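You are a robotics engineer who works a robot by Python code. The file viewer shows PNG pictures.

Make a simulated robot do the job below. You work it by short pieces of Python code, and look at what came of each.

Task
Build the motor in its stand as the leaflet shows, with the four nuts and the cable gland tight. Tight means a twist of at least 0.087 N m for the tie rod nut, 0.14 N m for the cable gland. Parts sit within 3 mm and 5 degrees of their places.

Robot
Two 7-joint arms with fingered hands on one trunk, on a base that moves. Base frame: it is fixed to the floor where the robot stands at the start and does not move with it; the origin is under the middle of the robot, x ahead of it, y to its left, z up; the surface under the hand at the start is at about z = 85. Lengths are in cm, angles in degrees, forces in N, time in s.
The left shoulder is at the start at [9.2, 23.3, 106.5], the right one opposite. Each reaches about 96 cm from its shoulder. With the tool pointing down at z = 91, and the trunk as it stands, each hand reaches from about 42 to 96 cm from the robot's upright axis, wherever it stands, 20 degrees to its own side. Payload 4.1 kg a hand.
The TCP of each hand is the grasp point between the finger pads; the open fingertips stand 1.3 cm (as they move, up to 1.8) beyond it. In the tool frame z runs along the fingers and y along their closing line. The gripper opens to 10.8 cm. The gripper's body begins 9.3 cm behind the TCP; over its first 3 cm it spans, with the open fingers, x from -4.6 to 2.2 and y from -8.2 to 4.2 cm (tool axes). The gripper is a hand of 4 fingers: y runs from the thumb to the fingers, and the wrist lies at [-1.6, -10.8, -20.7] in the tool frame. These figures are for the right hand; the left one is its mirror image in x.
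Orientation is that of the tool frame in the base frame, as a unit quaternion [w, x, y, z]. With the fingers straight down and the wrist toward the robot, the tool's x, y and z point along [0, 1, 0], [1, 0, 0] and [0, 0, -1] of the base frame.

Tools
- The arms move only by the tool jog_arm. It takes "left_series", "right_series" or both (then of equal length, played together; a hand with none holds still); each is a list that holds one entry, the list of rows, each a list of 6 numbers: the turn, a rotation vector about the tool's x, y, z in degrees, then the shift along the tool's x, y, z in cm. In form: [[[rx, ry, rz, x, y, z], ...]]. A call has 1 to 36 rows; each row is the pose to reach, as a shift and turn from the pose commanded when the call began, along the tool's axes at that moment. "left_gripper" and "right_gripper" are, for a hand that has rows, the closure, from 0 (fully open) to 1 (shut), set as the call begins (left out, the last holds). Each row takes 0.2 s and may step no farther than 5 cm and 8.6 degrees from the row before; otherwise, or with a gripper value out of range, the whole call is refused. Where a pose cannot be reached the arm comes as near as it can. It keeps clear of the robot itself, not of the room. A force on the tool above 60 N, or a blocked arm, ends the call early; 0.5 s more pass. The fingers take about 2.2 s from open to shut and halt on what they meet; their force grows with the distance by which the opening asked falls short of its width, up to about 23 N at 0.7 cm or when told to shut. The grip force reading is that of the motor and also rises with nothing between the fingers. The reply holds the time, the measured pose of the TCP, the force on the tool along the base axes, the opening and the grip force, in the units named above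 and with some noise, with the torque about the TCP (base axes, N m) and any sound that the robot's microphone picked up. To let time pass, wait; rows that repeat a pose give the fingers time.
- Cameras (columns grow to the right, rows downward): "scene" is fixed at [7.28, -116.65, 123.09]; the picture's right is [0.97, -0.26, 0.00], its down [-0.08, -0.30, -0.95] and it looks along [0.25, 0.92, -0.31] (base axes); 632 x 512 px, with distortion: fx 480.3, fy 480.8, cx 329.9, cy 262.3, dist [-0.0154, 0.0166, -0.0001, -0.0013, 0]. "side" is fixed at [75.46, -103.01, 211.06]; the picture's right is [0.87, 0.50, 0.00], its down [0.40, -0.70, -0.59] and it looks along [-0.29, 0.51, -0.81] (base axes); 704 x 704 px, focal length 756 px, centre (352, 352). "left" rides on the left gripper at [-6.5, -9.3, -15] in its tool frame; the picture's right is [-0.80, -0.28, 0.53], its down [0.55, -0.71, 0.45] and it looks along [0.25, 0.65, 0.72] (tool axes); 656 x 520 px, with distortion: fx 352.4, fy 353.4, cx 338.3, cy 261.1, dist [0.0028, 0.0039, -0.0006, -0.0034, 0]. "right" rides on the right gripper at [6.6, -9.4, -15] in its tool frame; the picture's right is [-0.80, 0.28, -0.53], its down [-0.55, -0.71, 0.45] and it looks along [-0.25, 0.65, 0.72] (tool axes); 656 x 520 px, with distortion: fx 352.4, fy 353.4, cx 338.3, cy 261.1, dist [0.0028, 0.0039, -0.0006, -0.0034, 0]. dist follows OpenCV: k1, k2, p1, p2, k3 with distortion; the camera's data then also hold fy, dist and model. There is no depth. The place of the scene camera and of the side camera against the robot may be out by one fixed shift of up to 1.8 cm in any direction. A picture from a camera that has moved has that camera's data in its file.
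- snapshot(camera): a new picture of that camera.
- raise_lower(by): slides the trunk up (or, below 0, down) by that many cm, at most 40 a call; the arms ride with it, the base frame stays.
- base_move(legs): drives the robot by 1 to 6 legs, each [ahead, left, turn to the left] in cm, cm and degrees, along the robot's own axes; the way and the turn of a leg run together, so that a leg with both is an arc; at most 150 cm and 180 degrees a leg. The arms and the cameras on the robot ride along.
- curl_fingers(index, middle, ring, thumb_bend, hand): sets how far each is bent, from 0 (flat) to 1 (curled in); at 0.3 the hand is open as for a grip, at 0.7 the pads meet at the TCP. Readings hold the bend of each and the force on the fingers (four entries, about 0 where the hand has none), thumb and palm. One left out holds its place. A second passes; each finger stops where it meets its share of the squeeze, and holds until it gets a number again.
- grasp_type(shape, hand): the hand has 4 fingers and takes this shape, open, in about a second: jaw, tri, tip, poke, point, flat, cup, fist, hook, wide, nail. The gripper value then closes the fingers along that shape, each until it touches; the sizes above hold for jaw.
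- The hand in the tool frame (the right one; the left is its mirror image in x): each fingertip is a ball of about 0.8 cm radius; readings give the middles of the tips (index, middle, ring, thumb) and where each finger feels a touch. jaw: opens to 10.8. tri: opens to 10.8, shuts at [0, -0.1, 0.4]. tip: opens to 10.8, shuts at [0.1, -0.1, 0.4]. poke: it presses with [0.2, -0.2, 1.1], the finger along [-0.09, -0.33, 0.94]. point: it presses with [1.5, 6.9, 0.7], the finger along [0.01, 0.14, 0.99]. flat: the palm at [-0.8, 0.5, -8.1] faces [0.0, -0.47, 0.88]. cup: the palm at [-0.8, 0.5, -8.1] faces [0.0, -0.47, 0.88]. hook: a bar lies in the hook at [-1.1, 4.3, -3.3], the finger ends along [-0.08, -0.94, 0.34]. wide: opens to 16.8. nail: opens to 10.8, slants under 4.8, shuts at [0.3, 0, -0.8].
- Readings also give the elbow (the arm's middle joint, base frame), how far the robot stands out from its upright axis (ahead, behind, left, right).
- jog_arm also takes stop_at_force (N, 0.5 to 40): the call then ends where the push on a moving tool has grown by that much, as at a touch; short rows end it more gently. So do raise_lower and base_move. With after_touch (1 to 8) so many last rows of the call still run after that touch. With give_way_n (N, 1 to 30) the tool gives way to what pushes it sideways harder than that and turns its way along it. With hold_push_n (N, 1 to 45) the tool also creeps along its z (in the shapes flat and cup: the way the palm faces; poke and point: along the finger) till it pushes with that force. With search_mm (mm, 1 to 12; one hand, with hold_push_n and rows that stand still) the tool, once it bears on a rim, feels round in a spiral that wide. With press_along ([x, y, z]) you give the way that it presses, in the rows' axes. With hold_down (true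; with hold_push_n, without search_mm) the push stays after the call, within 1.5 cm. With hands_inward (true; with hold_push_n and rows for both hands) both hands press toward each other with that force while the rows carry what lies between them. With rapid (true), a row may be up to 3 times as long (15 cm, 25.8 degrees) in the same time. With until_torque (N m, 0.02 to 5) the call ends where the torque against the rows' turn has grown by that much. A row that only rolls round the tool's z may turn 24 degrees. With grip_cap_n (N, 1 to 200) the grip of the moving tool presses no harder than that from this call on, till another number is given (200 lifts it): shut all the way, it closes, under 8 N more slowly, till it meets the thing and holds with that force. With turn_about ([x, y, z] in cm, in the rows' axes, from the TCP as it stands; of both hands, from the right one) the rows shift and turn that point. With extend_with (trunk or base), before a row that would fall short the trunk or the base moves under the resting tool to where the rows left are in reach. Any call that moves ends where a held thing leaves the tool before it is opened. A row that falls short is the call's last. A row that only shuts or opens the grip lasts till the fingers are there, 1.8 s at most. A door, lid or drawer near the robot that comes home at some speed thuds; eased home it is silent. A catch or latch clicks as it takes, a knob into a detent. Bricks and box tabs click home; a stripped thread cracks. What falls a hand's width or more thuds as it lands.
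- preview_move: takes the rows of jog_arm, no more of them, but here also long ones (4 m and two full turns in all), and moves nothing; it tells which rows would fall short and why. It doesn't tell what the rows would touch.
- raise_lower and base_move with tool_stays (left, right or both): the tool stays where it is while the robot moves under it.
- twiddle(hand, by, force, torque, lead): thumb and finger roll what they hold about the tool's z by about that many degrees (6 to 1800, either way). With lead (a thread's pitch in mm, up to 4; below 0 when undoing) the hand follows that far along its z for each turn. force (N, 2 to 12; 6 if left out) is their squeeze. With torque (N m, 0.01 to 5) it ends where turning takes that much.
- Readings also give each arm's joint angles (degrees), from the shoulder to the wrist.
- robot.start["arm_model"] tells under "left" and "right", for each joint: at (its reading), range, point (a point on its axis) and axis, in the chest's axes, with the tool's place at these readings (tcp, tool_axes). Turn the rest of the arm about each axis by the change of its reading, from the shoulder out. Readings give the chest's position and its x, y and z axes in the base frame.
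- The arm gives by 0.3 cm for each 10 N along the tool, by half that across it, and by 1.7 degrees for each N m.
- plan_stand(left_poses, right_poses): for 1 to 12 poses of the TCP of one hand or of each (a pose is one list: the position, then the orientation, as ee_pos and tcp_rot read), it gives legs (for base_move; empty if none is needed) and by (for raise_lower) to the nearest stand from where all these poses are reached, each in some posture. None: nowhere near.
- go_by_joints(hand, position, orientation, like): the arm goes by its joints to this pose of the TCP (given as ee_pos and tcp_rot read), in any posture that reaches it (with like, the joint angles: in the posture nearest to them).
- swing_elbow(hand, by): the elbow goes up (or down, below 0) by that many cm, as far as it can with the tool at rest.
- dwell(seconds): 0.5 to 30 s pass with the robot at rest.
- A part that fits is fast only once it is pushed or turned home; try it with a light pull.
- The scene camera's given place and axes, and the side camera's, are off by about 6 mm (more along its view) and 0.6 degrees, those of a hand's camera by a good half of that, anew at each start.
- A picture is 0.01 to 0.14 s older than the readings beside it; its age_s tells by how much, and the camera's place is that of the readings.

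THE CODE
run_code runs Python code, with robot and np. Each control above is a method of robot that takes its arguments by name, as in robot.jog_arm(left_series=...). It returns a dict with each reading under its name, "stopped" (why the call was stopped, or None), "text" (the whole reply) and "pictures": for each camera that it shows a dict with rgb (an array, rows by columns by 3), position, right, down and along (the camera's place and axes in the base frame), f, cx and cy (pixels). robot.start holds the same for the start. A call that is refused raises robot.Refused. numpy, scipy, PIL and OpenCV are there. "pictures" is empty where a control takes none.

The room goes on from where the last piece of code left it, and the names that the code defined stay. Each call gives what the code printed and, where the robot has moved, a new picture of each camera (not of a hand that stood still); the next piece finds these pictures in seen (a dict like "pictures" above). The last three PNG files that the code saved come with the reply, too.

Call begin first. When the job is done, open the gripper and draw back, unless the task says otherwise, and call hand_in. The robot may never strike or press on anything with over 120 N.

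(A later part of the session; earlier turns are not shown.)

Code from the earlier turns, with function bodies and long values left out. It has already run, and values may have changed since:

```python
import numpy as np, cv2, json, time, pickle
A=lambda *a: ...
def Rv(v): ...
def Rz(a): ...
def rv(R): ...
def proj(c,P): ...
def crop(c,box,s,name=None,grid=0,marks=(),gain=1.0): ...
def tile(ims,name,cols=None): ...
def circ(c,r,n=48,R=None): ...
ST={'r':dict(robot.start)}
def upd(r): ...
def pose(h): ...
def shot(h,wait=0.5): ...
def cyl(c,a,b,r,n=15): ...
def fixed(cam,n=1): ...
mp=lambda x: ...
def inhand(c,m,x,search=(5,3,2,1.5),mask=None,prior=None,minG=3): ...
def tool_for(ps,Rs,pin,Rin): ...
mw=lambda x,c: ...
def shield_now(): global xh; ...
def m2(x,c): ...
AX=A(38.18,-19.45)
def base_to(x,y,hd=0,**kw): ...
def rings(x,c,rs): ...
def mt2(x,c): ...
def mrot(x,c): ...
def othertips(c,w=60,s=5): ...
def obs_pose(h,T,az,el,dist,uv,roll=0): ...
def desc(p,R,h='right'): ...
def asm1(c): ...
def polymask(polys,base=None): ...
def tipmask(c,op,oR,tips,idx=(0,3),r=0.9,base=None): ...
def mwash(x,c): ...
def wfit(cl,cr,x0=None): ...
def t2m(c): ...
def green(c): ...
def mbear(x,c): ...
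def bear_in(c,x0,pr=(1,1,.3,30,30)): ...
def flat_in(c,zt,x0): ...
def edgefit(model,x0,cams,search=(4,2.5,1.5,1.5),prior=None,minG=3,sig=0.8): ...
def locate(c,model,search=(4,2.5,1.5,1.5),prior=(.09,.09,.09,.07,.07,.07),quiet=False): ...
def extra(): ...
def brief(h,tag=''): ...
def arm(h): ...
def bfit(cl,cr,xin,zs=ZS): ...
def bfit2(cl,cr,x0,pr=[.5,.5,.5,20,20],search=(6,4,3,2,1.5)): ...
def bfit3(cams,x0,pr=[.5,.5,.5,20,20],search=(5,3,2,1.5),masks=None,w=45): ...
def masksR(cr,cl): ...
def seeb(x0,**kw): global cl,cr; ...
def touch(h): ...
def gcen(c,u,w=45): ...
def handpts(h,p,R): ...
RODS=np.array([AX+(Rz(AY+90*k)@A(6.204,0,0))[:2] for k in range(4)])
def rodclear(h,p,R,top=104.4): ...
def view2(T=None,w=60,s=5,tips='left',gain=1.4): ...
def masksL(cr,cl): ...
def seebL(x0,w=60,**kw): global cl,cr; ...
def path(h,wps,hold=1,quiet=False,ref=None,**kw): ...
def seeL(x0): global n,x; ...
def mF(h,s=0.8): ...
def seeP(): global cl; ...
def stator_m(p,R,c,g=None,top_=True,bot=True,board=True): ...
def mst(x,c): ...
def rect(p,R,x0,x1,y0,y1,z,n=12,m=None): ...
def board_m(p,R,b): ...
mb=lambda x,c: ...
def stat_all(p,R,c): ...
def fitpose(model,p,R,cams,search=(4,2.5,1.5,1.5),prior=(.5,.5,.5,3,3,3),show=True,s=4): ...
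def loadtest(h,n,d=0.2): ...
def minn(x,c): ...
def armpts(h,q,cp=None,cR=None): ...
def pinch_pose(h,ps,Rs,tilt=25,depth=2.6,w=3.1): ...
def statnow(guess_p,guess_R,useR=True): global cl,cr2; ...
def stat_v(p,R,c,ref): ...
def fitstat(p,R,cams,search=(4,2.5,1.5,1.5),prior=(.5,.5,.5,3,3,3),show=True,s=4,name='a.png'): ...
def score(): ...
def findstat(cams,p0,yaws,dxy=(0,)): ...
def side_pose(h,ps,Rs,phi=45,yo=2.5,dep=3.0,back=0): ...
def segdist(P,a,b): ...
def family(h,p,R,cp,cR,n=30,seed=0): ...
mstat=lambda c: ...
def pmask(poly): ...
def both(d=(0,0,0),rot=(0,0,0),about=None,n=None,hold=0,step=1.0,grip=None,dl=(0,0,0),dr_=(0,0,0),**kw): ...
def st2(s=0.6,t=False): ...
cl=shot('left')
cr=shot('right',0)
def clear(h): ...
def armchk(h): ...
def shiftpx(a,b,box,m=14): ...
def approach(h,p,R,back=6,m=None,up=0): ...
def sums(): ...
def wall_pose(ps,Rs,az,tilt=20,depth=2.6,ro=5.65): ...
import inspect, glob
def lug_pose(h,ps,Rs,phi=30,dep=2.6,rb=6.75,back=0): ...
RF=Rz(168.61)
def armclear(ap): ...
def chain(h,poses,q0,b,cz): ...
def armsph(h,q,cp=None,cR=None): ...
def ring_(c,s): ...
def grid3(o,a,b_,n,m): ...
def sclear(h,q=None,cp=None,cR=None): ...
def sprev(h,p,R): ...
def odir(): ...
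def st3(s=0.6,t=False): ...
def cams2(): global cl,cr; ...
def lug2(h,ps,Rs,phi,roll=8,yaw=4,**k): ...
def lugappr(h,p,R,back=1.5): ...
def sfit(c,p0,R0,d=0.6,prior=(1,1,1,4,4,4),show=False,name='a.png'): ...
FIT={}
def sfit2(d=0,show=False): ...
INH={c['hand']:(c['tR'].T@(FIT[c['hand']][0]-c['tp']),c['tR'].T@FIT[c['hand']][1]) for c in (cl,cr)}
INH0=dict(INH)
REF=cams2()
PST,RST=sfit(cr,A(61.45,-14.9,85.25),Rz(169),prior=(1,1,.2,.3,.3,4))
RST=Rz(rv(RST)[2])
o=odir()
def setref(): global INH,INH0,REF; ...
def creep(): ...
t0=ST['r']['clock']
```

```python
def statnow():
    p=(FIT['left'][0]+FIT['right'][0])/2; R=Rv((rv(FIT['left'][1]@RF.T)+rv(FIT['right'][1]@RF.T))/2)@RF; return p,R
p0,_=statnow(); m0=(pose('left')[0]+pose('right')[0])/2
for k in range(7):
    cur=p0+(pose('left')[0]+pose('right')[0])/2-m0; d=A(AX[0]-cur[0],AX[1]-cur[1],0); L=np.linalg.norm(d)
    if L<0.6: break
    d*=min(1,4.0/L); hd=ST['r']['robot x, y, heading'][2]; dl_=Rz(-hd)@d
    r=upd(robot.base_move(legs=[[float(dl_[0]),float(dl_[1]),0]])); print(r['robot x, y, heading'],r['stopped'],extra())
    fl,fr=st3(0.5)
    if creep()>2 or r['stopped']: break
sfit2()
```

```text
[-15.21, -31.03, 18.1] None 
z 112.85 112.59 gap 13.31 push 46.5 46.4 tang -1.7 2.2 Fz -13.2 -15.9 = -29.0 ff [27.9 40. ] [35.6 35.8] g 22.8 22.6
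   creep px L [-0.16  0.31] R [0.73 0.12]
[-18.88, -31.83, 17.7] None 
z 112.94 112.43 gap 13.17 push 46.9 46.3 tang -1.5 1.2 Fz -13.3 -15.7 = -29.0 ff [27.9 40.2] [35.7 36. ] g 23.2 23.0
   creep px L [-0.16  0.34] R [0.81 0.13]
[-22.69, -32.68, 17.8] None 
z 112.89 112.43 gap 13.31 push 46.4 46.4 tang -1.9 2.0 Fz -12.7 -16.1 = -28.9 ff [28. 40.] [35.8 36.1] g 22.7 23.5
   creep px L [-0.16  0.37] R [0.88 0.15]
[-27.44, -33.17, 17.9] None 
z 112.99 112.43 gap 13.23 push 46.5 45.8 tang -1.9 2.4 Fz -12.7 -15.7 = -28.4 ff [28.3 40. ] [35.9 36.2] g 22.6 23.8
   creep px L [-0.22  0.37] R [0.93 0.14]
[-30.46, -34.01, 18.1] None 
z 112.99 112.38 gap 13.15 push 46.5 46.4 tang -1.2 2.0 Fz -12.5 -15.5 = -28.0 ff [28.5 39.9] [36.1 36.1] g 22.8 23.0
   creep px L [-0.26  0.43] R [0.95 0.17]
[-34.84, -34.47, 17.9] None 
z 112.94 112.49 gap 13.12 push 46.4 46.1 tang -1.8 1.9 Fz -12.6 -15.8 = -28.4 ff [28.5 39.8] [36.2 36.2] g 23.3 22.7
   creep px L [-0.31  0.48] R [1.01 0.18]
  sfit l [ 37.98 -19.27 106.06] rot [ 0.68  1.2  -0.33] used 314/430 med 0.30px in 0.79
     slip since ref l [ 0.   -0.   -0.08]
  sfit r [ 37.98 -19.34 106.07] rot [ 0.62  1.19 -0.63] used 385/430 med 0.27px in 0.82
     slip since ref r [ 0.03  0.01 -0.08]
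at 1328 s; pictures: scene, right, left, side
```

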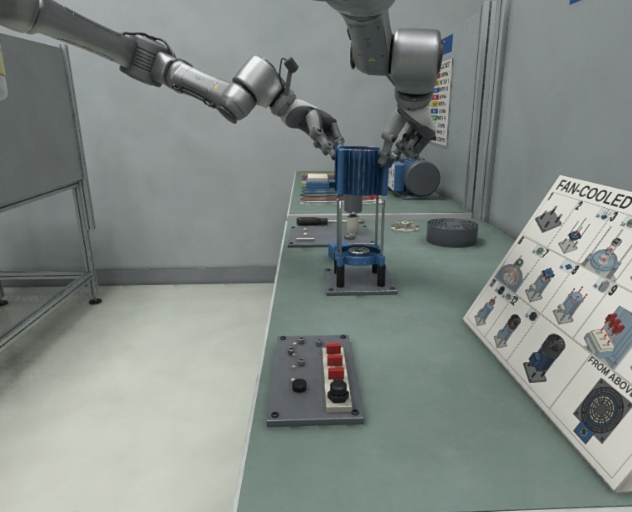

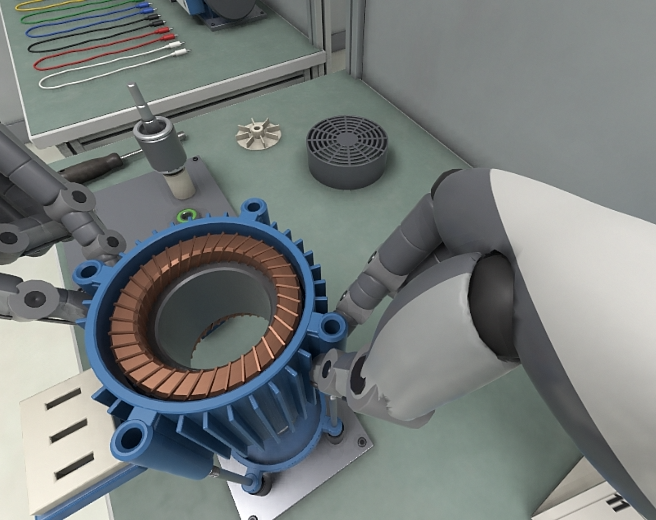

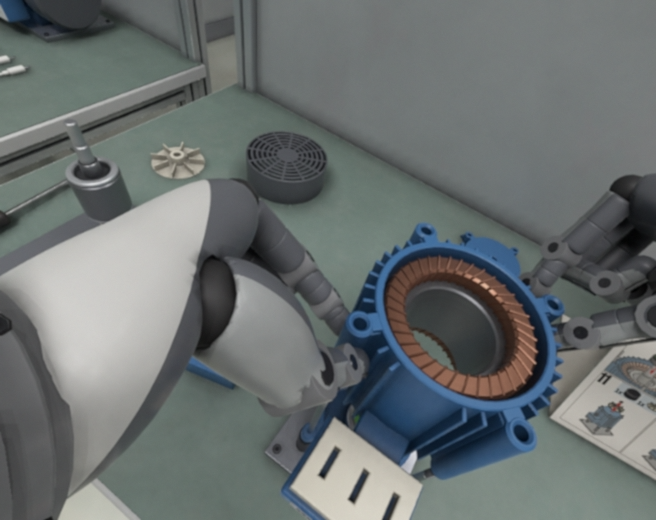

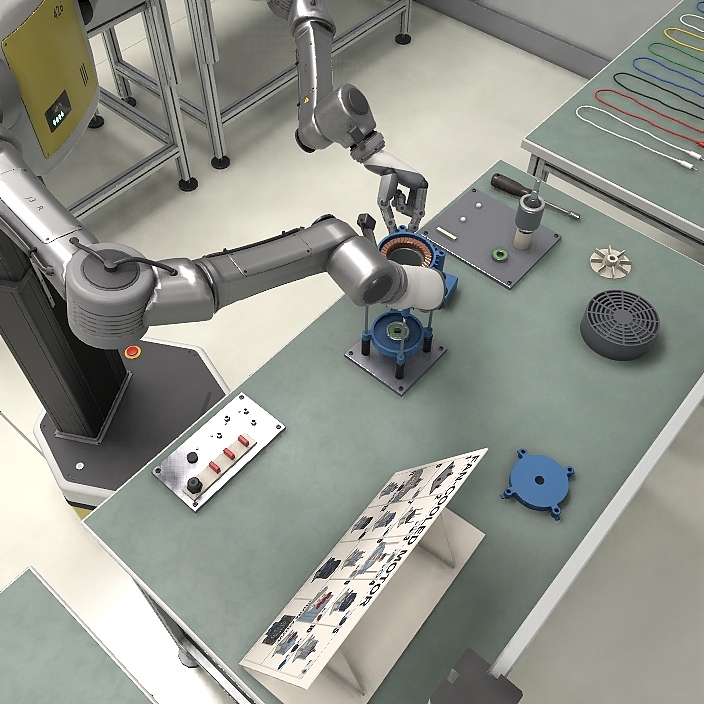

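```python
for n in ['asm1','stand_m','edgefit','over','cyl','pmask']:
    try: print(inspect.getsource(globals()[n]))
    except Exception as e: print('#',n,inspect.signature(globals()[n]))
def rodsil(c,z0=95,z1=104.3,r=0.29):
    out=[]
    for r_ in RODS: out+=cyl(c,A(r_[0],r_[1],z0),A(r_[0],r_[1],z1),r,10)
    return out
def pp(c,L): return [proj(c,l[0] if isinstance(l,tuple) else l) for l in L]
cs=fixed('scene',4)
print(type(rodsil(cr)[0]),[np.shape(a) for a in rodsil(cr)[0]])
ms=lambda c:[proj(c,A(r_[0],r_[1],z)) for r_ in RODS for z in (104.3,100,93.5)]
tile([crop(cr,(190,380,380,520),4,marks=ms(cr)),crop(cl,(260,380,450,520),4,marks=ms(cl))],'a.png')
crop(cs,(320,165,400,245),11,'b.png',marks=ms(cs)[::3])
```

```text
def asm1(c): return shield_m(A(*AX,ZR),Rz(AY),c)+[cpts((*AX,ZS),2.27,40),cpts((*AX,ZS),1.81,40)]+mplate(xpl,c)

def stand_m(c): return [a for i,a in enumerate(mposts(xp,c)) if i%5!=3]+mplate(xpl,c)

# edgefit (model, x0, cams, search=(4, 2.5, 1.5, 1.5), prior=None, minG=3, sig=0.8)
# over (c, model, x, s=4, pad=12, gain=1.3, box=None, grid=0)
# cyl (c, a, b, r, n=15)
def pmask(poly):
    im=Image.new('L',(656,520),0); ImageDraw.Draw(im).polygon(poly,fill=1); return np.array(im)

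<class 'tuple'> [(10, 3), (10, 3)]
at 1328 s; pictures: a.png, b.png
```

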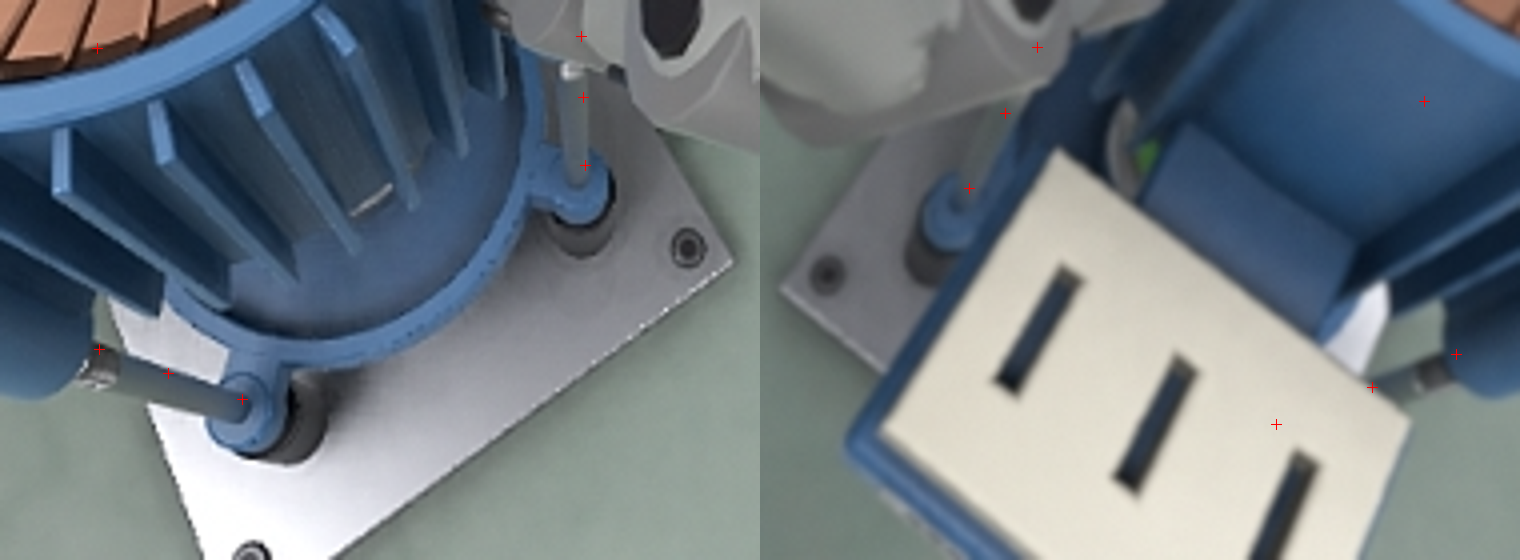

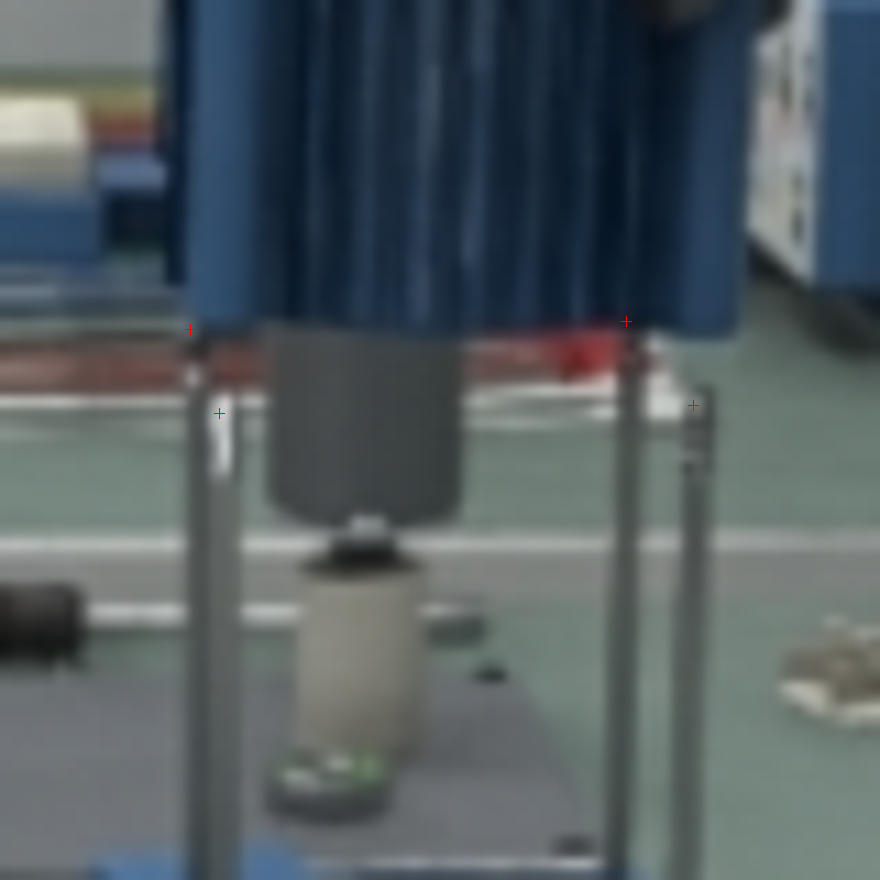

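```python
def statmask(c,p,R,grow=4):
    im=np.zeros((c['rgb'].shape[0],c['rgb'].shape[1]),np.uint8)
    def hull(P): cv2.fillConvexPoly(im,cv2.convexHull(np.round(proj(c,P@R.T+p)).astype(np.int32)),1)
    hull(np.vstack([circ((0,0,z),5.95) for z in (0.2,8.5)]+[circ((0,0,8.73),5.2)]))
    for k in range(4):
        L=Rz(45+90*k)@A(6.18,0,0); hull(np.vstack([circ(L+A(0,0,z),0.76) for z in (0,8.73)]))
    hull(np.array([[x,y,z] for x in (6.6,11.4) for y in (-3.3,3.3) for z in (0.6,2.95)])); hull(np.array([[x,y,z] for x in (5,7) for y in (-1.8,1.8) for z in (0.3,2.2)]))
    return cv2.dilate(im,np.ones((2*grow+1,2*grow+1),np.uint8))
def mrods(c): return asm1(c)+rodsil(c,93.2,104.2,0.3)+rodsil(c,93.5,104.0,0.3)
def relfit(c,show=True):
    h=c['hand']; ps,Rs=FIT[h]; m0=c['mask']; c2=dict(c); c2['mask']=np.maximum(m0,statmask(c,ps,Rs))
    mod=lambda x,cc:[((a-c['position'])@Rv(x[3:]).T+c['position']+x[:3],n) for a,n in mrods(cc)]
    x,inf=edgefit(mod,np.zeros(6),[c2],search=(6,4,2.5,1.5,1.5),prior=[.4,.4,.3,.25,.25,.4])
    Q=Rv(x[3:]); p=Q.T@(ps-c['position']-x[:3])+c['position']; R=Q.T@Rs
    print('  rel',h[0],'x',x,inf,'\n     -> offset',p-A(AX[0],AX[1],0),'rot',rv(R@RF.T))
    if show:
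        pts=np.vstack([proj(c,a) for a,n in mod(x,c2)]); ok=[0<=v<519 and 0<=u<655 and not c2['mask'][int(v+.5),int(u+.5)] for u,v in pts]
        ST['im'+h]=crop(c,(190,380,380,520) if h=='right' else (260,380,450,520),4,marks=[pts[ok]])
    return p,R
for c in (cl,cr): relfit(c)
tile([ST['imright'],ST['imleft']],'a.png')
```

```text
rel l x [-0.17  0.03 -0.01  0.01  0.05  0.01] used 5/610 med 0.02px in 1.00 
     -> offset [ -0.01   0.14 106.09] rot [ 0.67  1.15 -0.35]
  rel r x [-0.34  0.04 -0.11  0.03 -0.18  0.1 ] used 94/610 med 0.23px in 0.99 
     -> offset [  0.08   0.06 106.17] rot [ 0.59  1.37 -0.73]
at 1328 s; pictures: a.png
```

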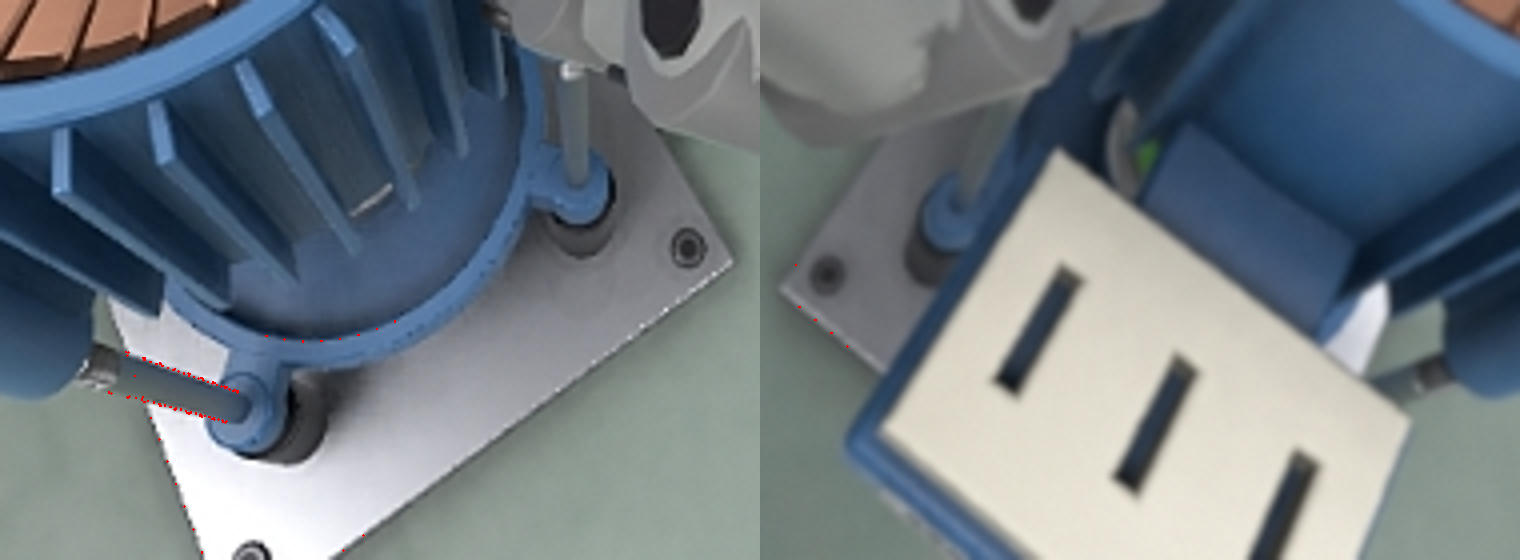

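```python
TMR=pmask([(309,352),(336,298),(398,212),(443,165),(500,165),(656,212),(656,520),(625,520),(520,372),(442,418),(421,433),(346,414),(342,398),(309,388)])
TML=pmask([(0,272),(205,175),(255,176),(349,298),(372,360),(365,388),(333,401),(275,419),(200,359),(110,454),(62,520),(0,520)])
def cams2():
    global cl,cr
    cl=shot('left',0); cr=shot('right',0); cl['mask']=TML; cr['mask']=TMR; return [cl,cr]
def align(n=2):
    out=[]
    for i in range(n):
        sfit2()
        out.append([relfit(c) for c in (cl,cr)])
    tile([ST['imright'],ST['imleft']],'a.png'); return out
out=align()
```

```text
sfit l [ 37.97 -19.25 106.06] rot [ 0.83  1.29 -0.31] used 344/430 med 0.26px in 0.84
     slip since ref l [ 0.   -0.   -0.06]
  sfit r [ 37.98 -19.33 106.07] rot [ 0.62  1.2  -0.58] used 343/430 med 0.26px in 0.84
     slip since ref r [ 0.03  0.01 -0.08]
  rel l x [-0.19  0.01 -0.    0.03  0.03  0.  ] used 62/610 med 0.35px in 0.61 
     -> offset [ -0.01   0.17 106.08] rot [ 0.79  1.26 -0.32]
  rel r x [-0.35  0.04  0.03  0.01 -0.16 -0.04] used 201/610 med 0.17px in 0.96 
     -> offset [  0.07   0.07 106.04] rot [ 0.61  1.36 -0.54]
  sfit l [ 37.97 -19.25 106.06] rot [ 0.83  1.3  -0.33] used 339/430 med 0.25px in 0.86
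     slip since ref l [ 0.   -0.   -0.06]
  sfit r [ 37.98 -19.33 106.07] rot [ 0.62  1.2  -0.58] used 342/430 med 0.26px in 0.84
     slip since ref r [ 0.04  0.01 -0.08]
  rel l x [-0.19  0.01 -0.    0.03  0.03 -0.  ] used 62/610 med 0.39px in 0.65 
     -> offset [ -0.01   0.17 106.08] rot [ 0.79  1.26 -0.32]
  rel r x [-0.35  0.04  0.03  0.01 -0.16 -0.04] used 201/610 med 0.17px in 0.97 
     -> offset [  0.07   0.07 106.04] rot [ 0.62  1.36 -0.54]
at 1328 s; pictures: a.png
```

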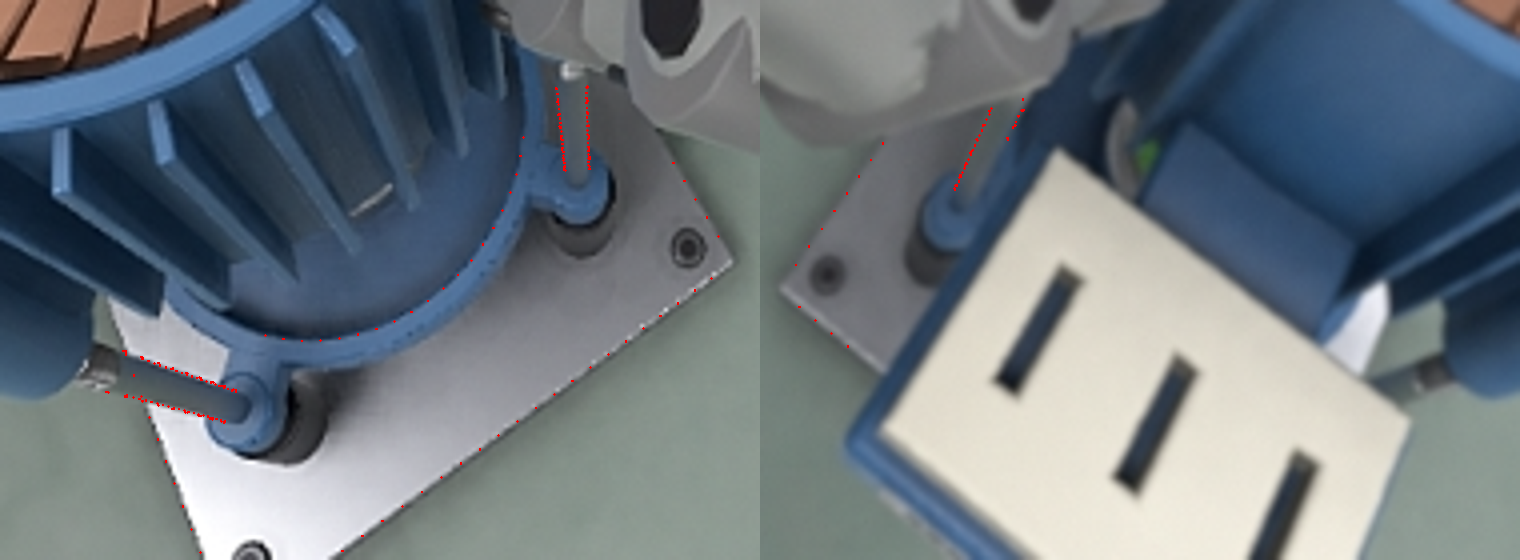

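```python
def meas():
    cc=cams2(); res=[]
    import io,contextlib
    with contextlib.redirect_stdout(io.StringIO()):
        sfit2(); res=[relfit(c) for c in (cl,cr)]
    off=[r_[0]-A(AX[0],AX[1],0) for r_ in res]; ro=[rv(r_[1]@RF.T) for r_ in res]
    print('  L',off[0],ro[0],' R',off[1],ro[1]); return 0.25*off[0]+0.75*off[1],0.3*ro[0]+0.7*ro[1]
off,ro=meas()
for k in range(3):
    both((-off[0],-off[1],0),rot=-ro*0.7,about=statnow()[0],n=5); st3(0.6); off,ro=meas()
creep()
```

```text
L [ -0.01   0.17 106.09] [ 0.8   1.26 -0.33]  R [  0.07   0.07 106.04] [ 0.61  1.36 -0.54]
z 112.65 112.54 gap 13.17 push 46.5 46.3 tang -1.0 0.6 Fz -13.3 -15.2 = -28.4 ff [30.7 38. ] [36.1 36.2] g 22.5 22.9
  L [ -0.17  -0.02 106.04] [0.05 0.05 0.04]  R [ -0.11  -0.07 105.94] [-0.01  0.13  0.18]
z 112.65 112.60 gap 13.29 push 46.0 46.1 tang -1.5 1.3 Fz -13.3 -15.2 = -28.5 ff [29.9 38.6] [36.7 35.2] g 22.9 22.9
  L [ -0.06   0.01 106.07] [-0.02 -0.04 -0.04]  R [  0.01  -0.04 106.01] [-0.13  0.06  0.11]
z 112.64 112.60 gap 13.28 push 46.1 45.8 tang -1.2 1.2 Fz -13.4 -14.8 = -28.3 ff [29.9 38.7] [36.7 35.2] g 23.1 23.1
  L [ -0.06   0.02 106.08] [-0.05 -0.05  0.  ]  R [  0.01  -0.04 105.99] [-0.16  0.05  0.13]
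   creep px L [-0.56  0.69] R [0.45 0.16]
at 1334 s; pictures: scene, side
```

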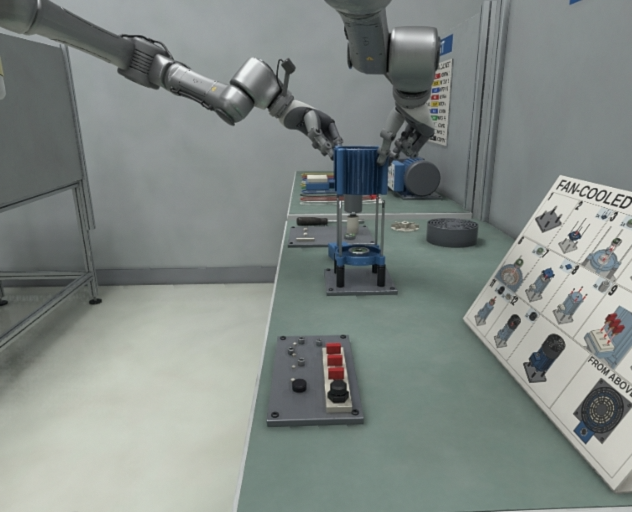

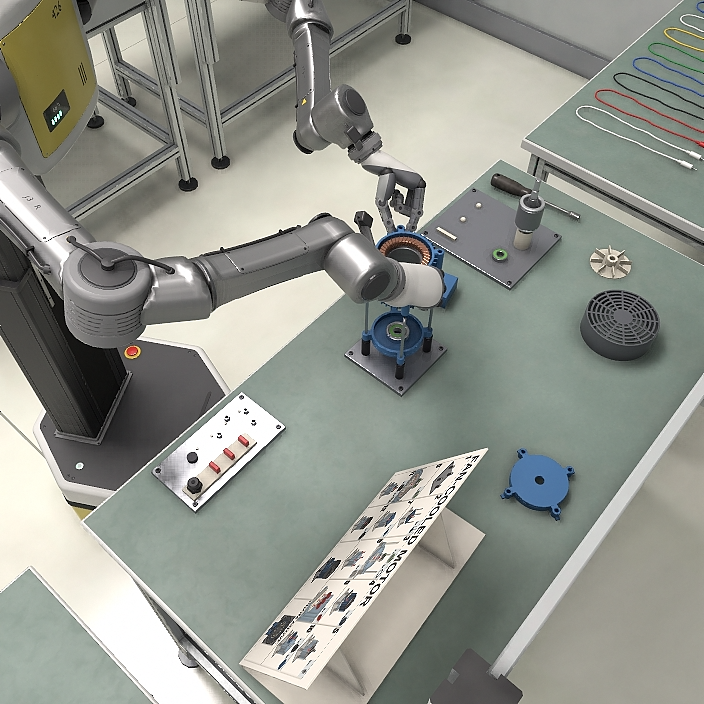

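```python
def lower(steps,lim=-22):
    for d in steps:
        r=upd(robot.raise_lower(by=-d))
        if r['stopped'] or extra(): print(r['stopped'],extra())
        fl,fr=st3(0.5)
        if fl[2]+fr[2]>lim or np.linalg.norm((fl+fr)[:2])>6: print('  contact',fl+fr); return False
    return True
ok=lower([0.8]); off,ro=meas()
ok=lower([0.3]*8); off,ro=meas(); tile([ST['imright'],ST['imleft']],'a.png')
```

```text
z 111.80 111.62 gap 13.21 push 46.9 46.4 tang -1.0 0.4 Fz -13.4 -14.7 = -28.1 ff [31.3 38.3] [36.4 37. ] g 23.5 22.9
  L [  0.03   0.05 105.19] [-0.14 -0.03  0.12]  R [  0.04  -0.   105.18] [-0.26 -0.01  0.2 ]
z 111.50 111.53 gap 13.13 push 46.9 47.3 tang -1.5 1.5 Fz -13.3 -15.0 = -28.3 ff [29.6 39.8] [38.  34.9] g 23.0 23.1
z 111.38 111.12 gap 13.12 push 46.3 46.1 tang -0.9 0.9 Fz -13.2 -14.9 = -28.2 ff [30.5 38.4] [36.7 35.6] g 22.7 22.6
z 110.92 110.89 gap 13.25 push 47.0 46.4 tang -1.7 1.3 Fz -13.7 -14.7 = -28.4 ff [29.6 39.5] [37.9 34.7] g 23.3 22.8
z 110.64 110.62 gap 13.29 push 45.7 46.3 tang -1.9 2.0 Fz -13.3 -15.2 = -28.5 ff [30.4 38.3] [36.7 35.5] g 23.7 23.2
z 110.39 110.31 gap 13.25 push 46.8 46.7 tang -2.4 2.5 Fz -13.6 -15.3 = -28.8 ff [29.1 39.9] [38.5 34.5] g 22.8 23.0
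z 110.12 109.97 gap 13.28 push 46.6 46.5 tang -0.9 0.7 Fz -13.4 -14.8 = -28.2 ff [30.4 38.5] [36.9 35.8] g 23.0 23.1
z 109.73 109.60 gap 13.29 push 47.8 47.4 tang -1.8 1.4 Fz -13.5 -15.0 = -28.5 ff [29.8 36.9] [35.8 33.4] g 22.9 23.5
z 109.55 109.27 gap 13.34 push 46.7 46.7 tang -1.9 0.3 Fz -13.7 -15.0 = -28.7 ff [45.7 26.9] [53.3 30.4] g 22.5 22.7
  L [  0.07   0.12 102.35] [0.64 0.53 0.75]  R [  0.03   0.05 102.29] [0.62 0.45 0.84]
at 1346 s; pictures: scene, right, left, side, a.png
```

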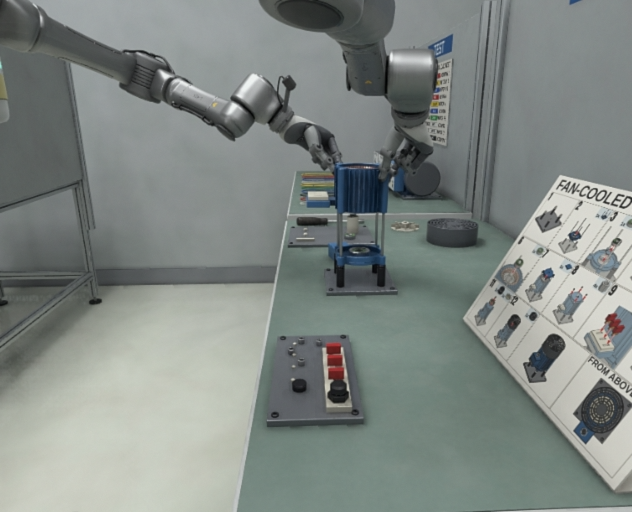

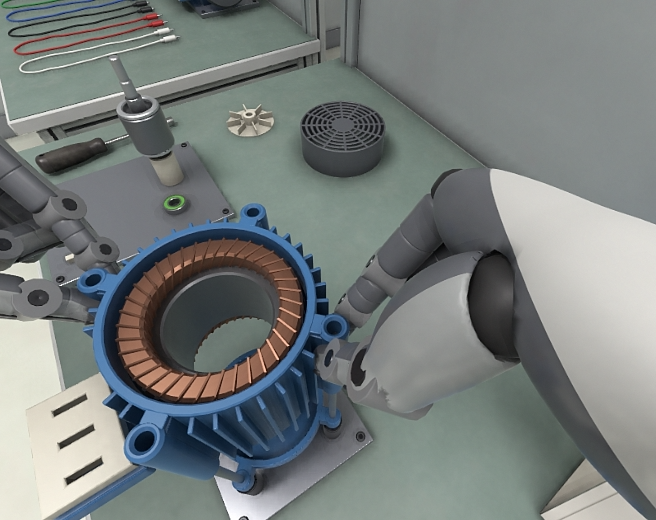

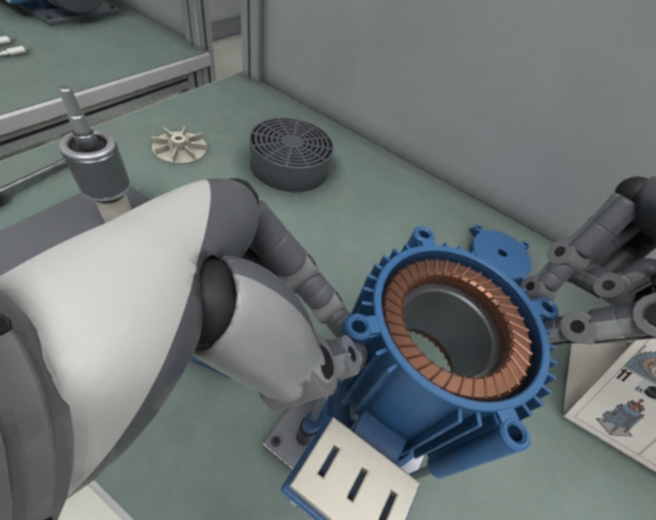

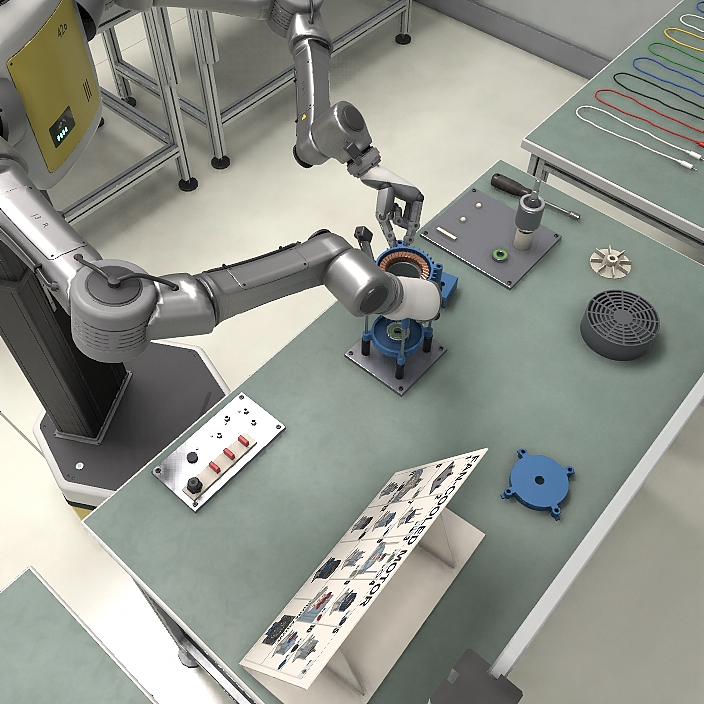

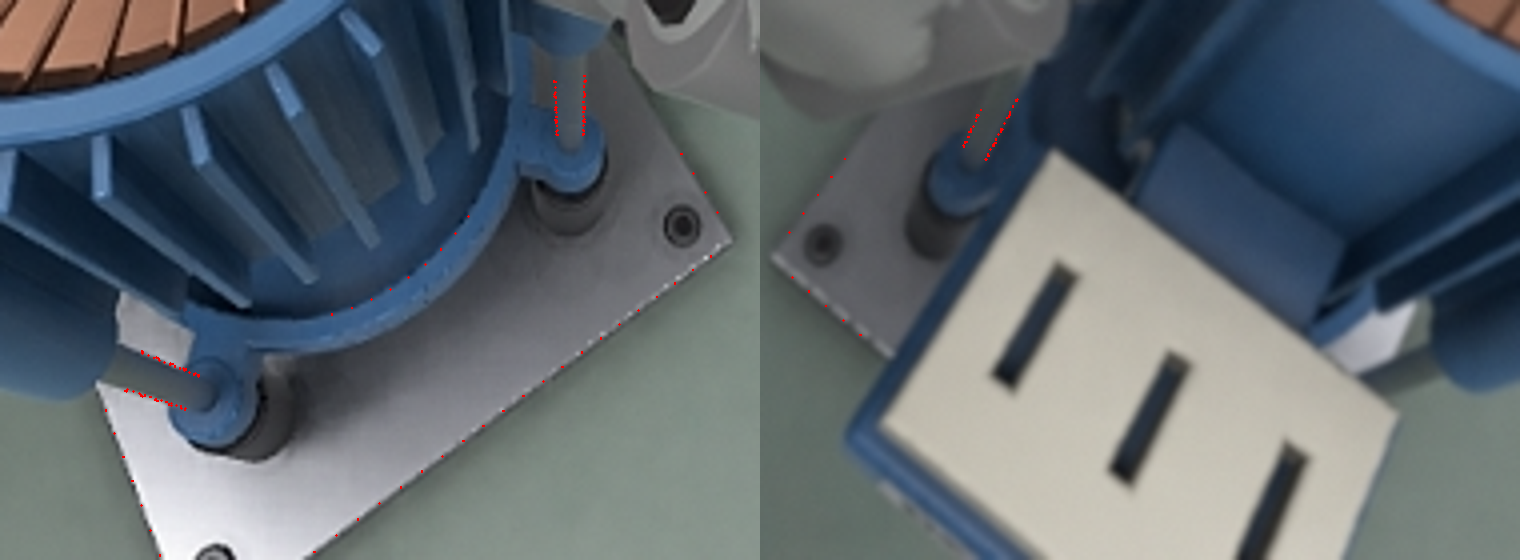

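```python
st3(0.5,t=True); creep(); print(ST['r']['left_bend'],ST['r']['right_bend'],ST['r']['left_gripper_width'],ST['r']['right_gripper_width'])
sfit2()
tile([crop(REF[1],(280,270,400,400),5),crop(cr,(280,270,400,400),5),crop(REF[0],(290,270,410,400),5),crop(cl,(290,270,410,400),5)],'a.png',cols=2)
```

```text
z 109.55 109.27 gap 13.34 push 46.4 47.3 tang -2.1 -0.3 Fz -13.8 -14.9 = -28.6 ff [45.4 27.1] [53.4 30.5] g 23.2 23.4
  touch [' [[-0.38, 0.63, 0.87], -, -, [-0.26, -1.13, 0.6]]'] tips [[-0.16, 0.48, 0.43], [-0.19, -1.25, 0.18]]
  touch [' [[0.23, 1.12, 1.13], -, -, [0.28, -1.04, 0.39]]'] tips [[0.1, 0.85, 0.47], [0.08, -1.01, 0.29]]
   creep px L [-1.75  2.8 ] R [3.84 1.88]
[0.7, 1.0, 1.0, 0.65] [0.66, 1.0, 1.0, 0.68] 0.42 0.01
  sfit l [ 38.34 -19.18 102.34] rot [0.61 0.52 0.77] used 337/430 med 0.22px in 0.83
     slip since ref l [ 0.13  0.   -0.51]
  sfit r [ 38.32 -19.34 102.16] rot [0.65 0.37 0.62] used 352/430 med 0.28px in 0.80
     slip since ref r [ 0.27  0.12 -0.65]
at 1347 s; pictures: scene, side, a.png
```

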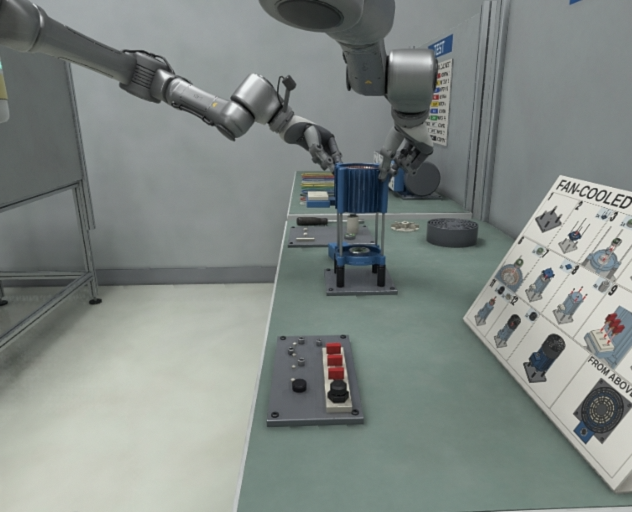

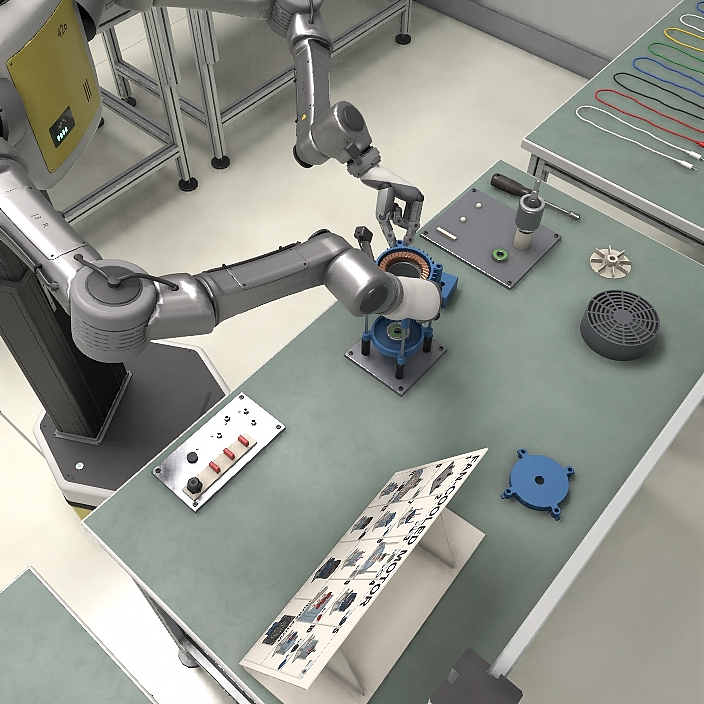

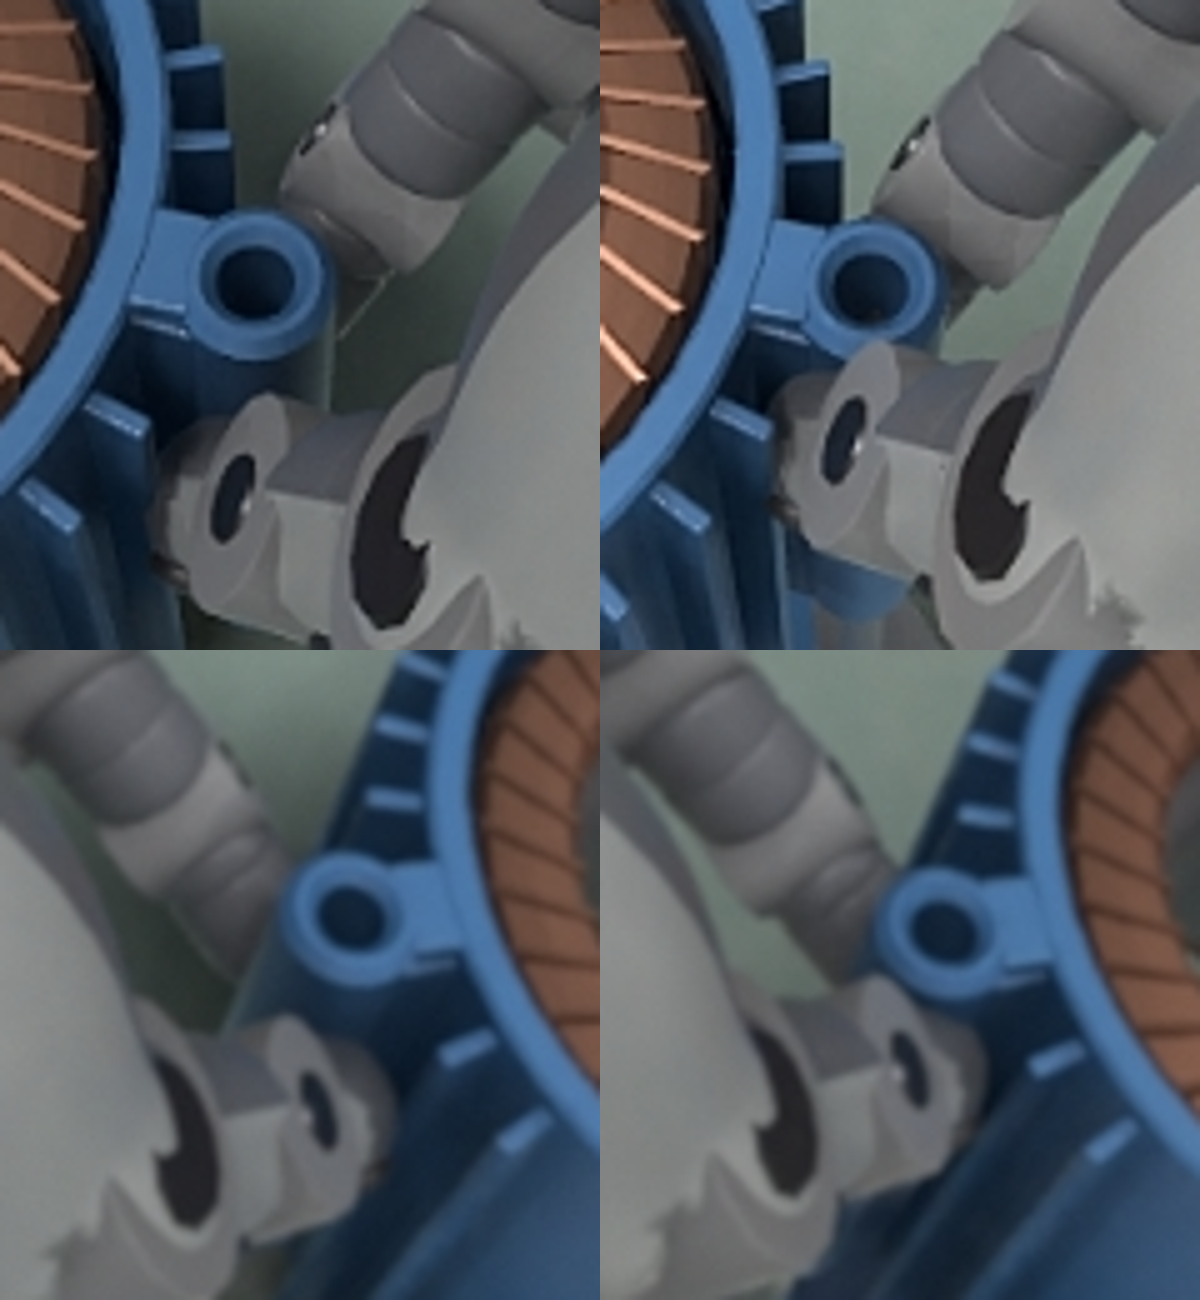

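```python
setref()
for k in range(8):
    ok=lower([1.0]); s=creep()
    if not ok or s>3: break
off,ro=meas(); print(sclear('left'),sclear('right'))
```

```text
z 108.57 108.15 gap 13.20 push 45.0 46.4 tang -3.2 0.7 Fz -13.1 -15.8 = -28.9 ff [38.5 31.6] [55.9 37.1] g 23.3 23.3
   creep px L [-0.15  0.9 ] R [1.19 0.42]
z 107.56 107.35 gap 13.25 push 45.0 47.0 tang -2.4 -0.9 Fz -14.0 -15.4 = -29.5 ff [39.5 30. ] [66.3 36. ] g 23.4 22.9
   creep px L [-0.32  0.88] R [ 2.16 -0.44]
z 106.55 106.26 gap 13.25 push 43.7 45.9 tang -1.9 -1.3 Fz -14.8 -15.1 = -29.8 ff [38.8 29.2] [64.6 42. ] g 23.2 23.2
   creep px L [-0.36  0.91] R [ 2.07 -0.06]
z 105.58 105.29 gap 13.08 push 43.6 44.3 tang -0.8 -2.4 Fz -13.5 -15.0 = -28.5 ff [39.4 30.7] [69.6 26.8] g 23.5 23.8
   creep px L [-1.84  3.72] R [5.01 2.19]
  L [ 0.14  0.06 97.97] [0.62 0.7  1.36]  R [ 0.07 -0.08 97.96] [0.01 0.78 1.35]
{'rotor': 37.0, 'rods': 15.4, 'leaf': 51.5, 'lid': 27.3, 'bench': 28.1} {'rotor': 54.5, 'rods': 15.0, 'leaf': 23.4, 'lid': 39.8, 'bench': 30.3}
at 1352 s; pictures: scene, right, left, side
```

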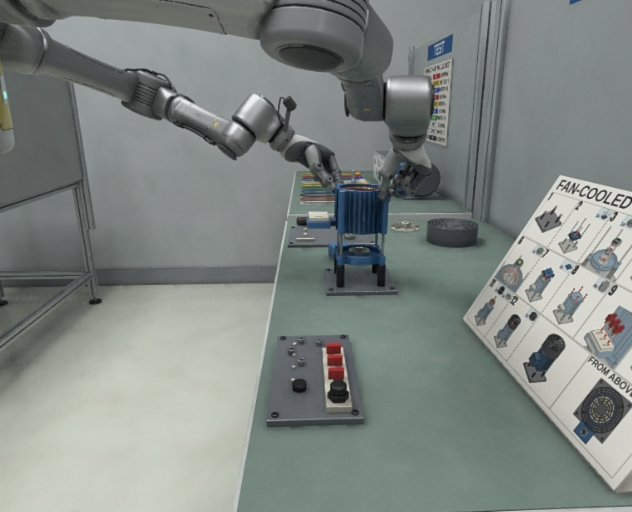

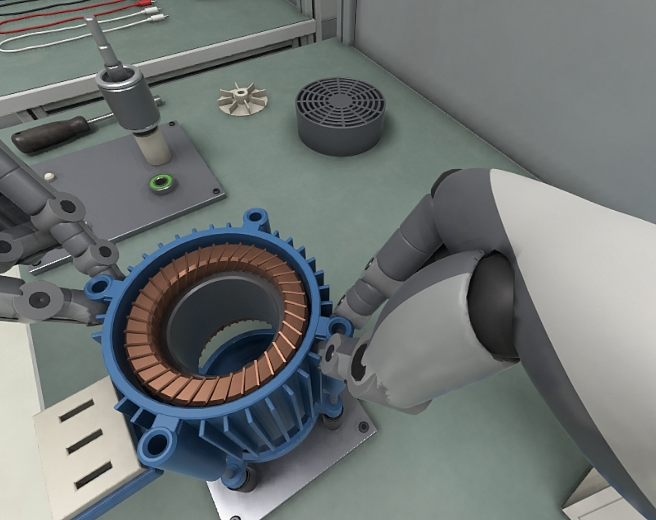

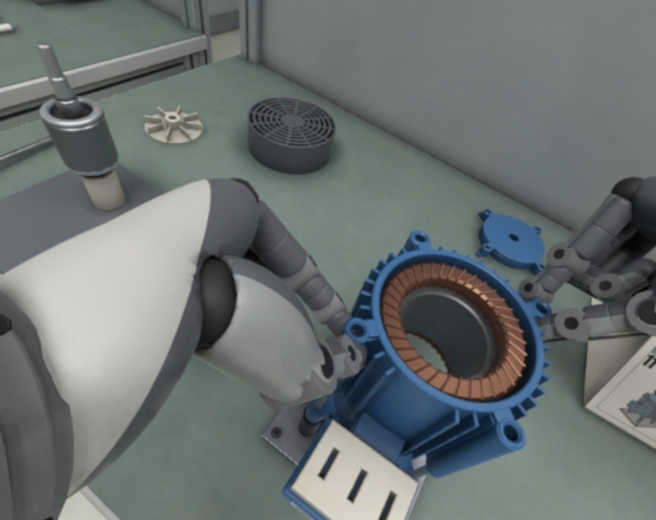

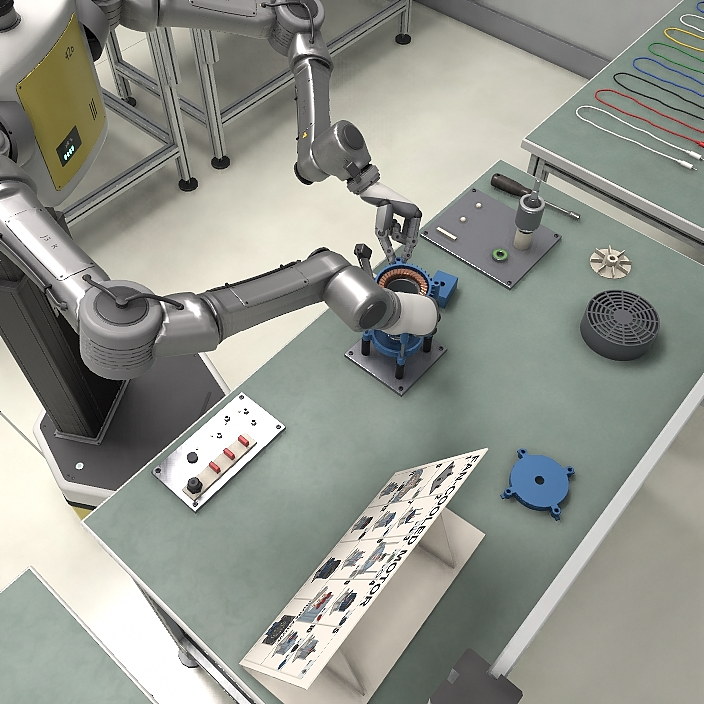

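```python
o=odir(); both(dl=-o*0.12,dr_=o*0.12,n=1); st3(0.5,t=True); setref()
ok=lower([2.4]); s=creep()
if ok: ok=lower([2.2]); s=creep()
if ok: ok=lower([0.3]*6,lim=-12)
off,ro=meas(); st3(0.5,t=True)
```

```text
z 105.59 105.28 gap 13.07 push 45.8 45.7 tang -0.7 -2.5 Fz -12.8 -14.1 = -26.9 ff [40.5 31.9] [68.8 28.1] g 22.1 23.1
  touch [' [[-0.29, 0.47, 0.81], -, -, [-0.33, -1.05, 0.64]]'] tips [[-0.26, 0.52, 0.33], [-0.13, -1.1, 0.14]]
  touch [' [[0.15, 1.41, 1.15], -, -, [0.25, -0.9, 0.43]]'] tips [[0.07, 1.1, 0.58], [0.13, -0.72, 0.19]]
the force on the tool passed its limit at 96 N (the readings are from after the stop); the commanded pose is now the measured one stops so far: 1, the hardest at 96 N | stopped: the force on the tool passed its limit at 96 N (the readings are from after the stop); the commanded pose is now the measured one | the right hand was carried 1.6 cm aside
z 103.36 103.11 gap 13.11 push 1.5 1.4 tang 1.2 0.1 Fz -0.2 0.1 = -0.1 ff [0.1 0. ] [0. 0.] g 23.0 23.2
  contact [ 0.99  0.78 -0.11]
   creep px L [14. 14.] R [-4.88 -2.07]
  L [ 0.39  0.4  95.36] [-0.08 -1.25  3.03]  R [-0.05  0.32 95.27] [0.28 2.56 0.13]
z 103.38 103.18 gap 13.07 push 0.1 0.1 tang 0.2 0.0 Fz 0.3 -0.2 = 0.0 ff [0.1 0.1] [0. 0.] g 22.7 22.7
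  touch [] tips [[-0.19, 0.41, 0.29], [-0.32, 0.05, -0.04]]
  touch [] tips [[0.21, 0.37, 0.39], [0.18, -0.12, 0.08]]
at 1356 s; hardest force stop 96 N; pictures: scene, right, left, side
```

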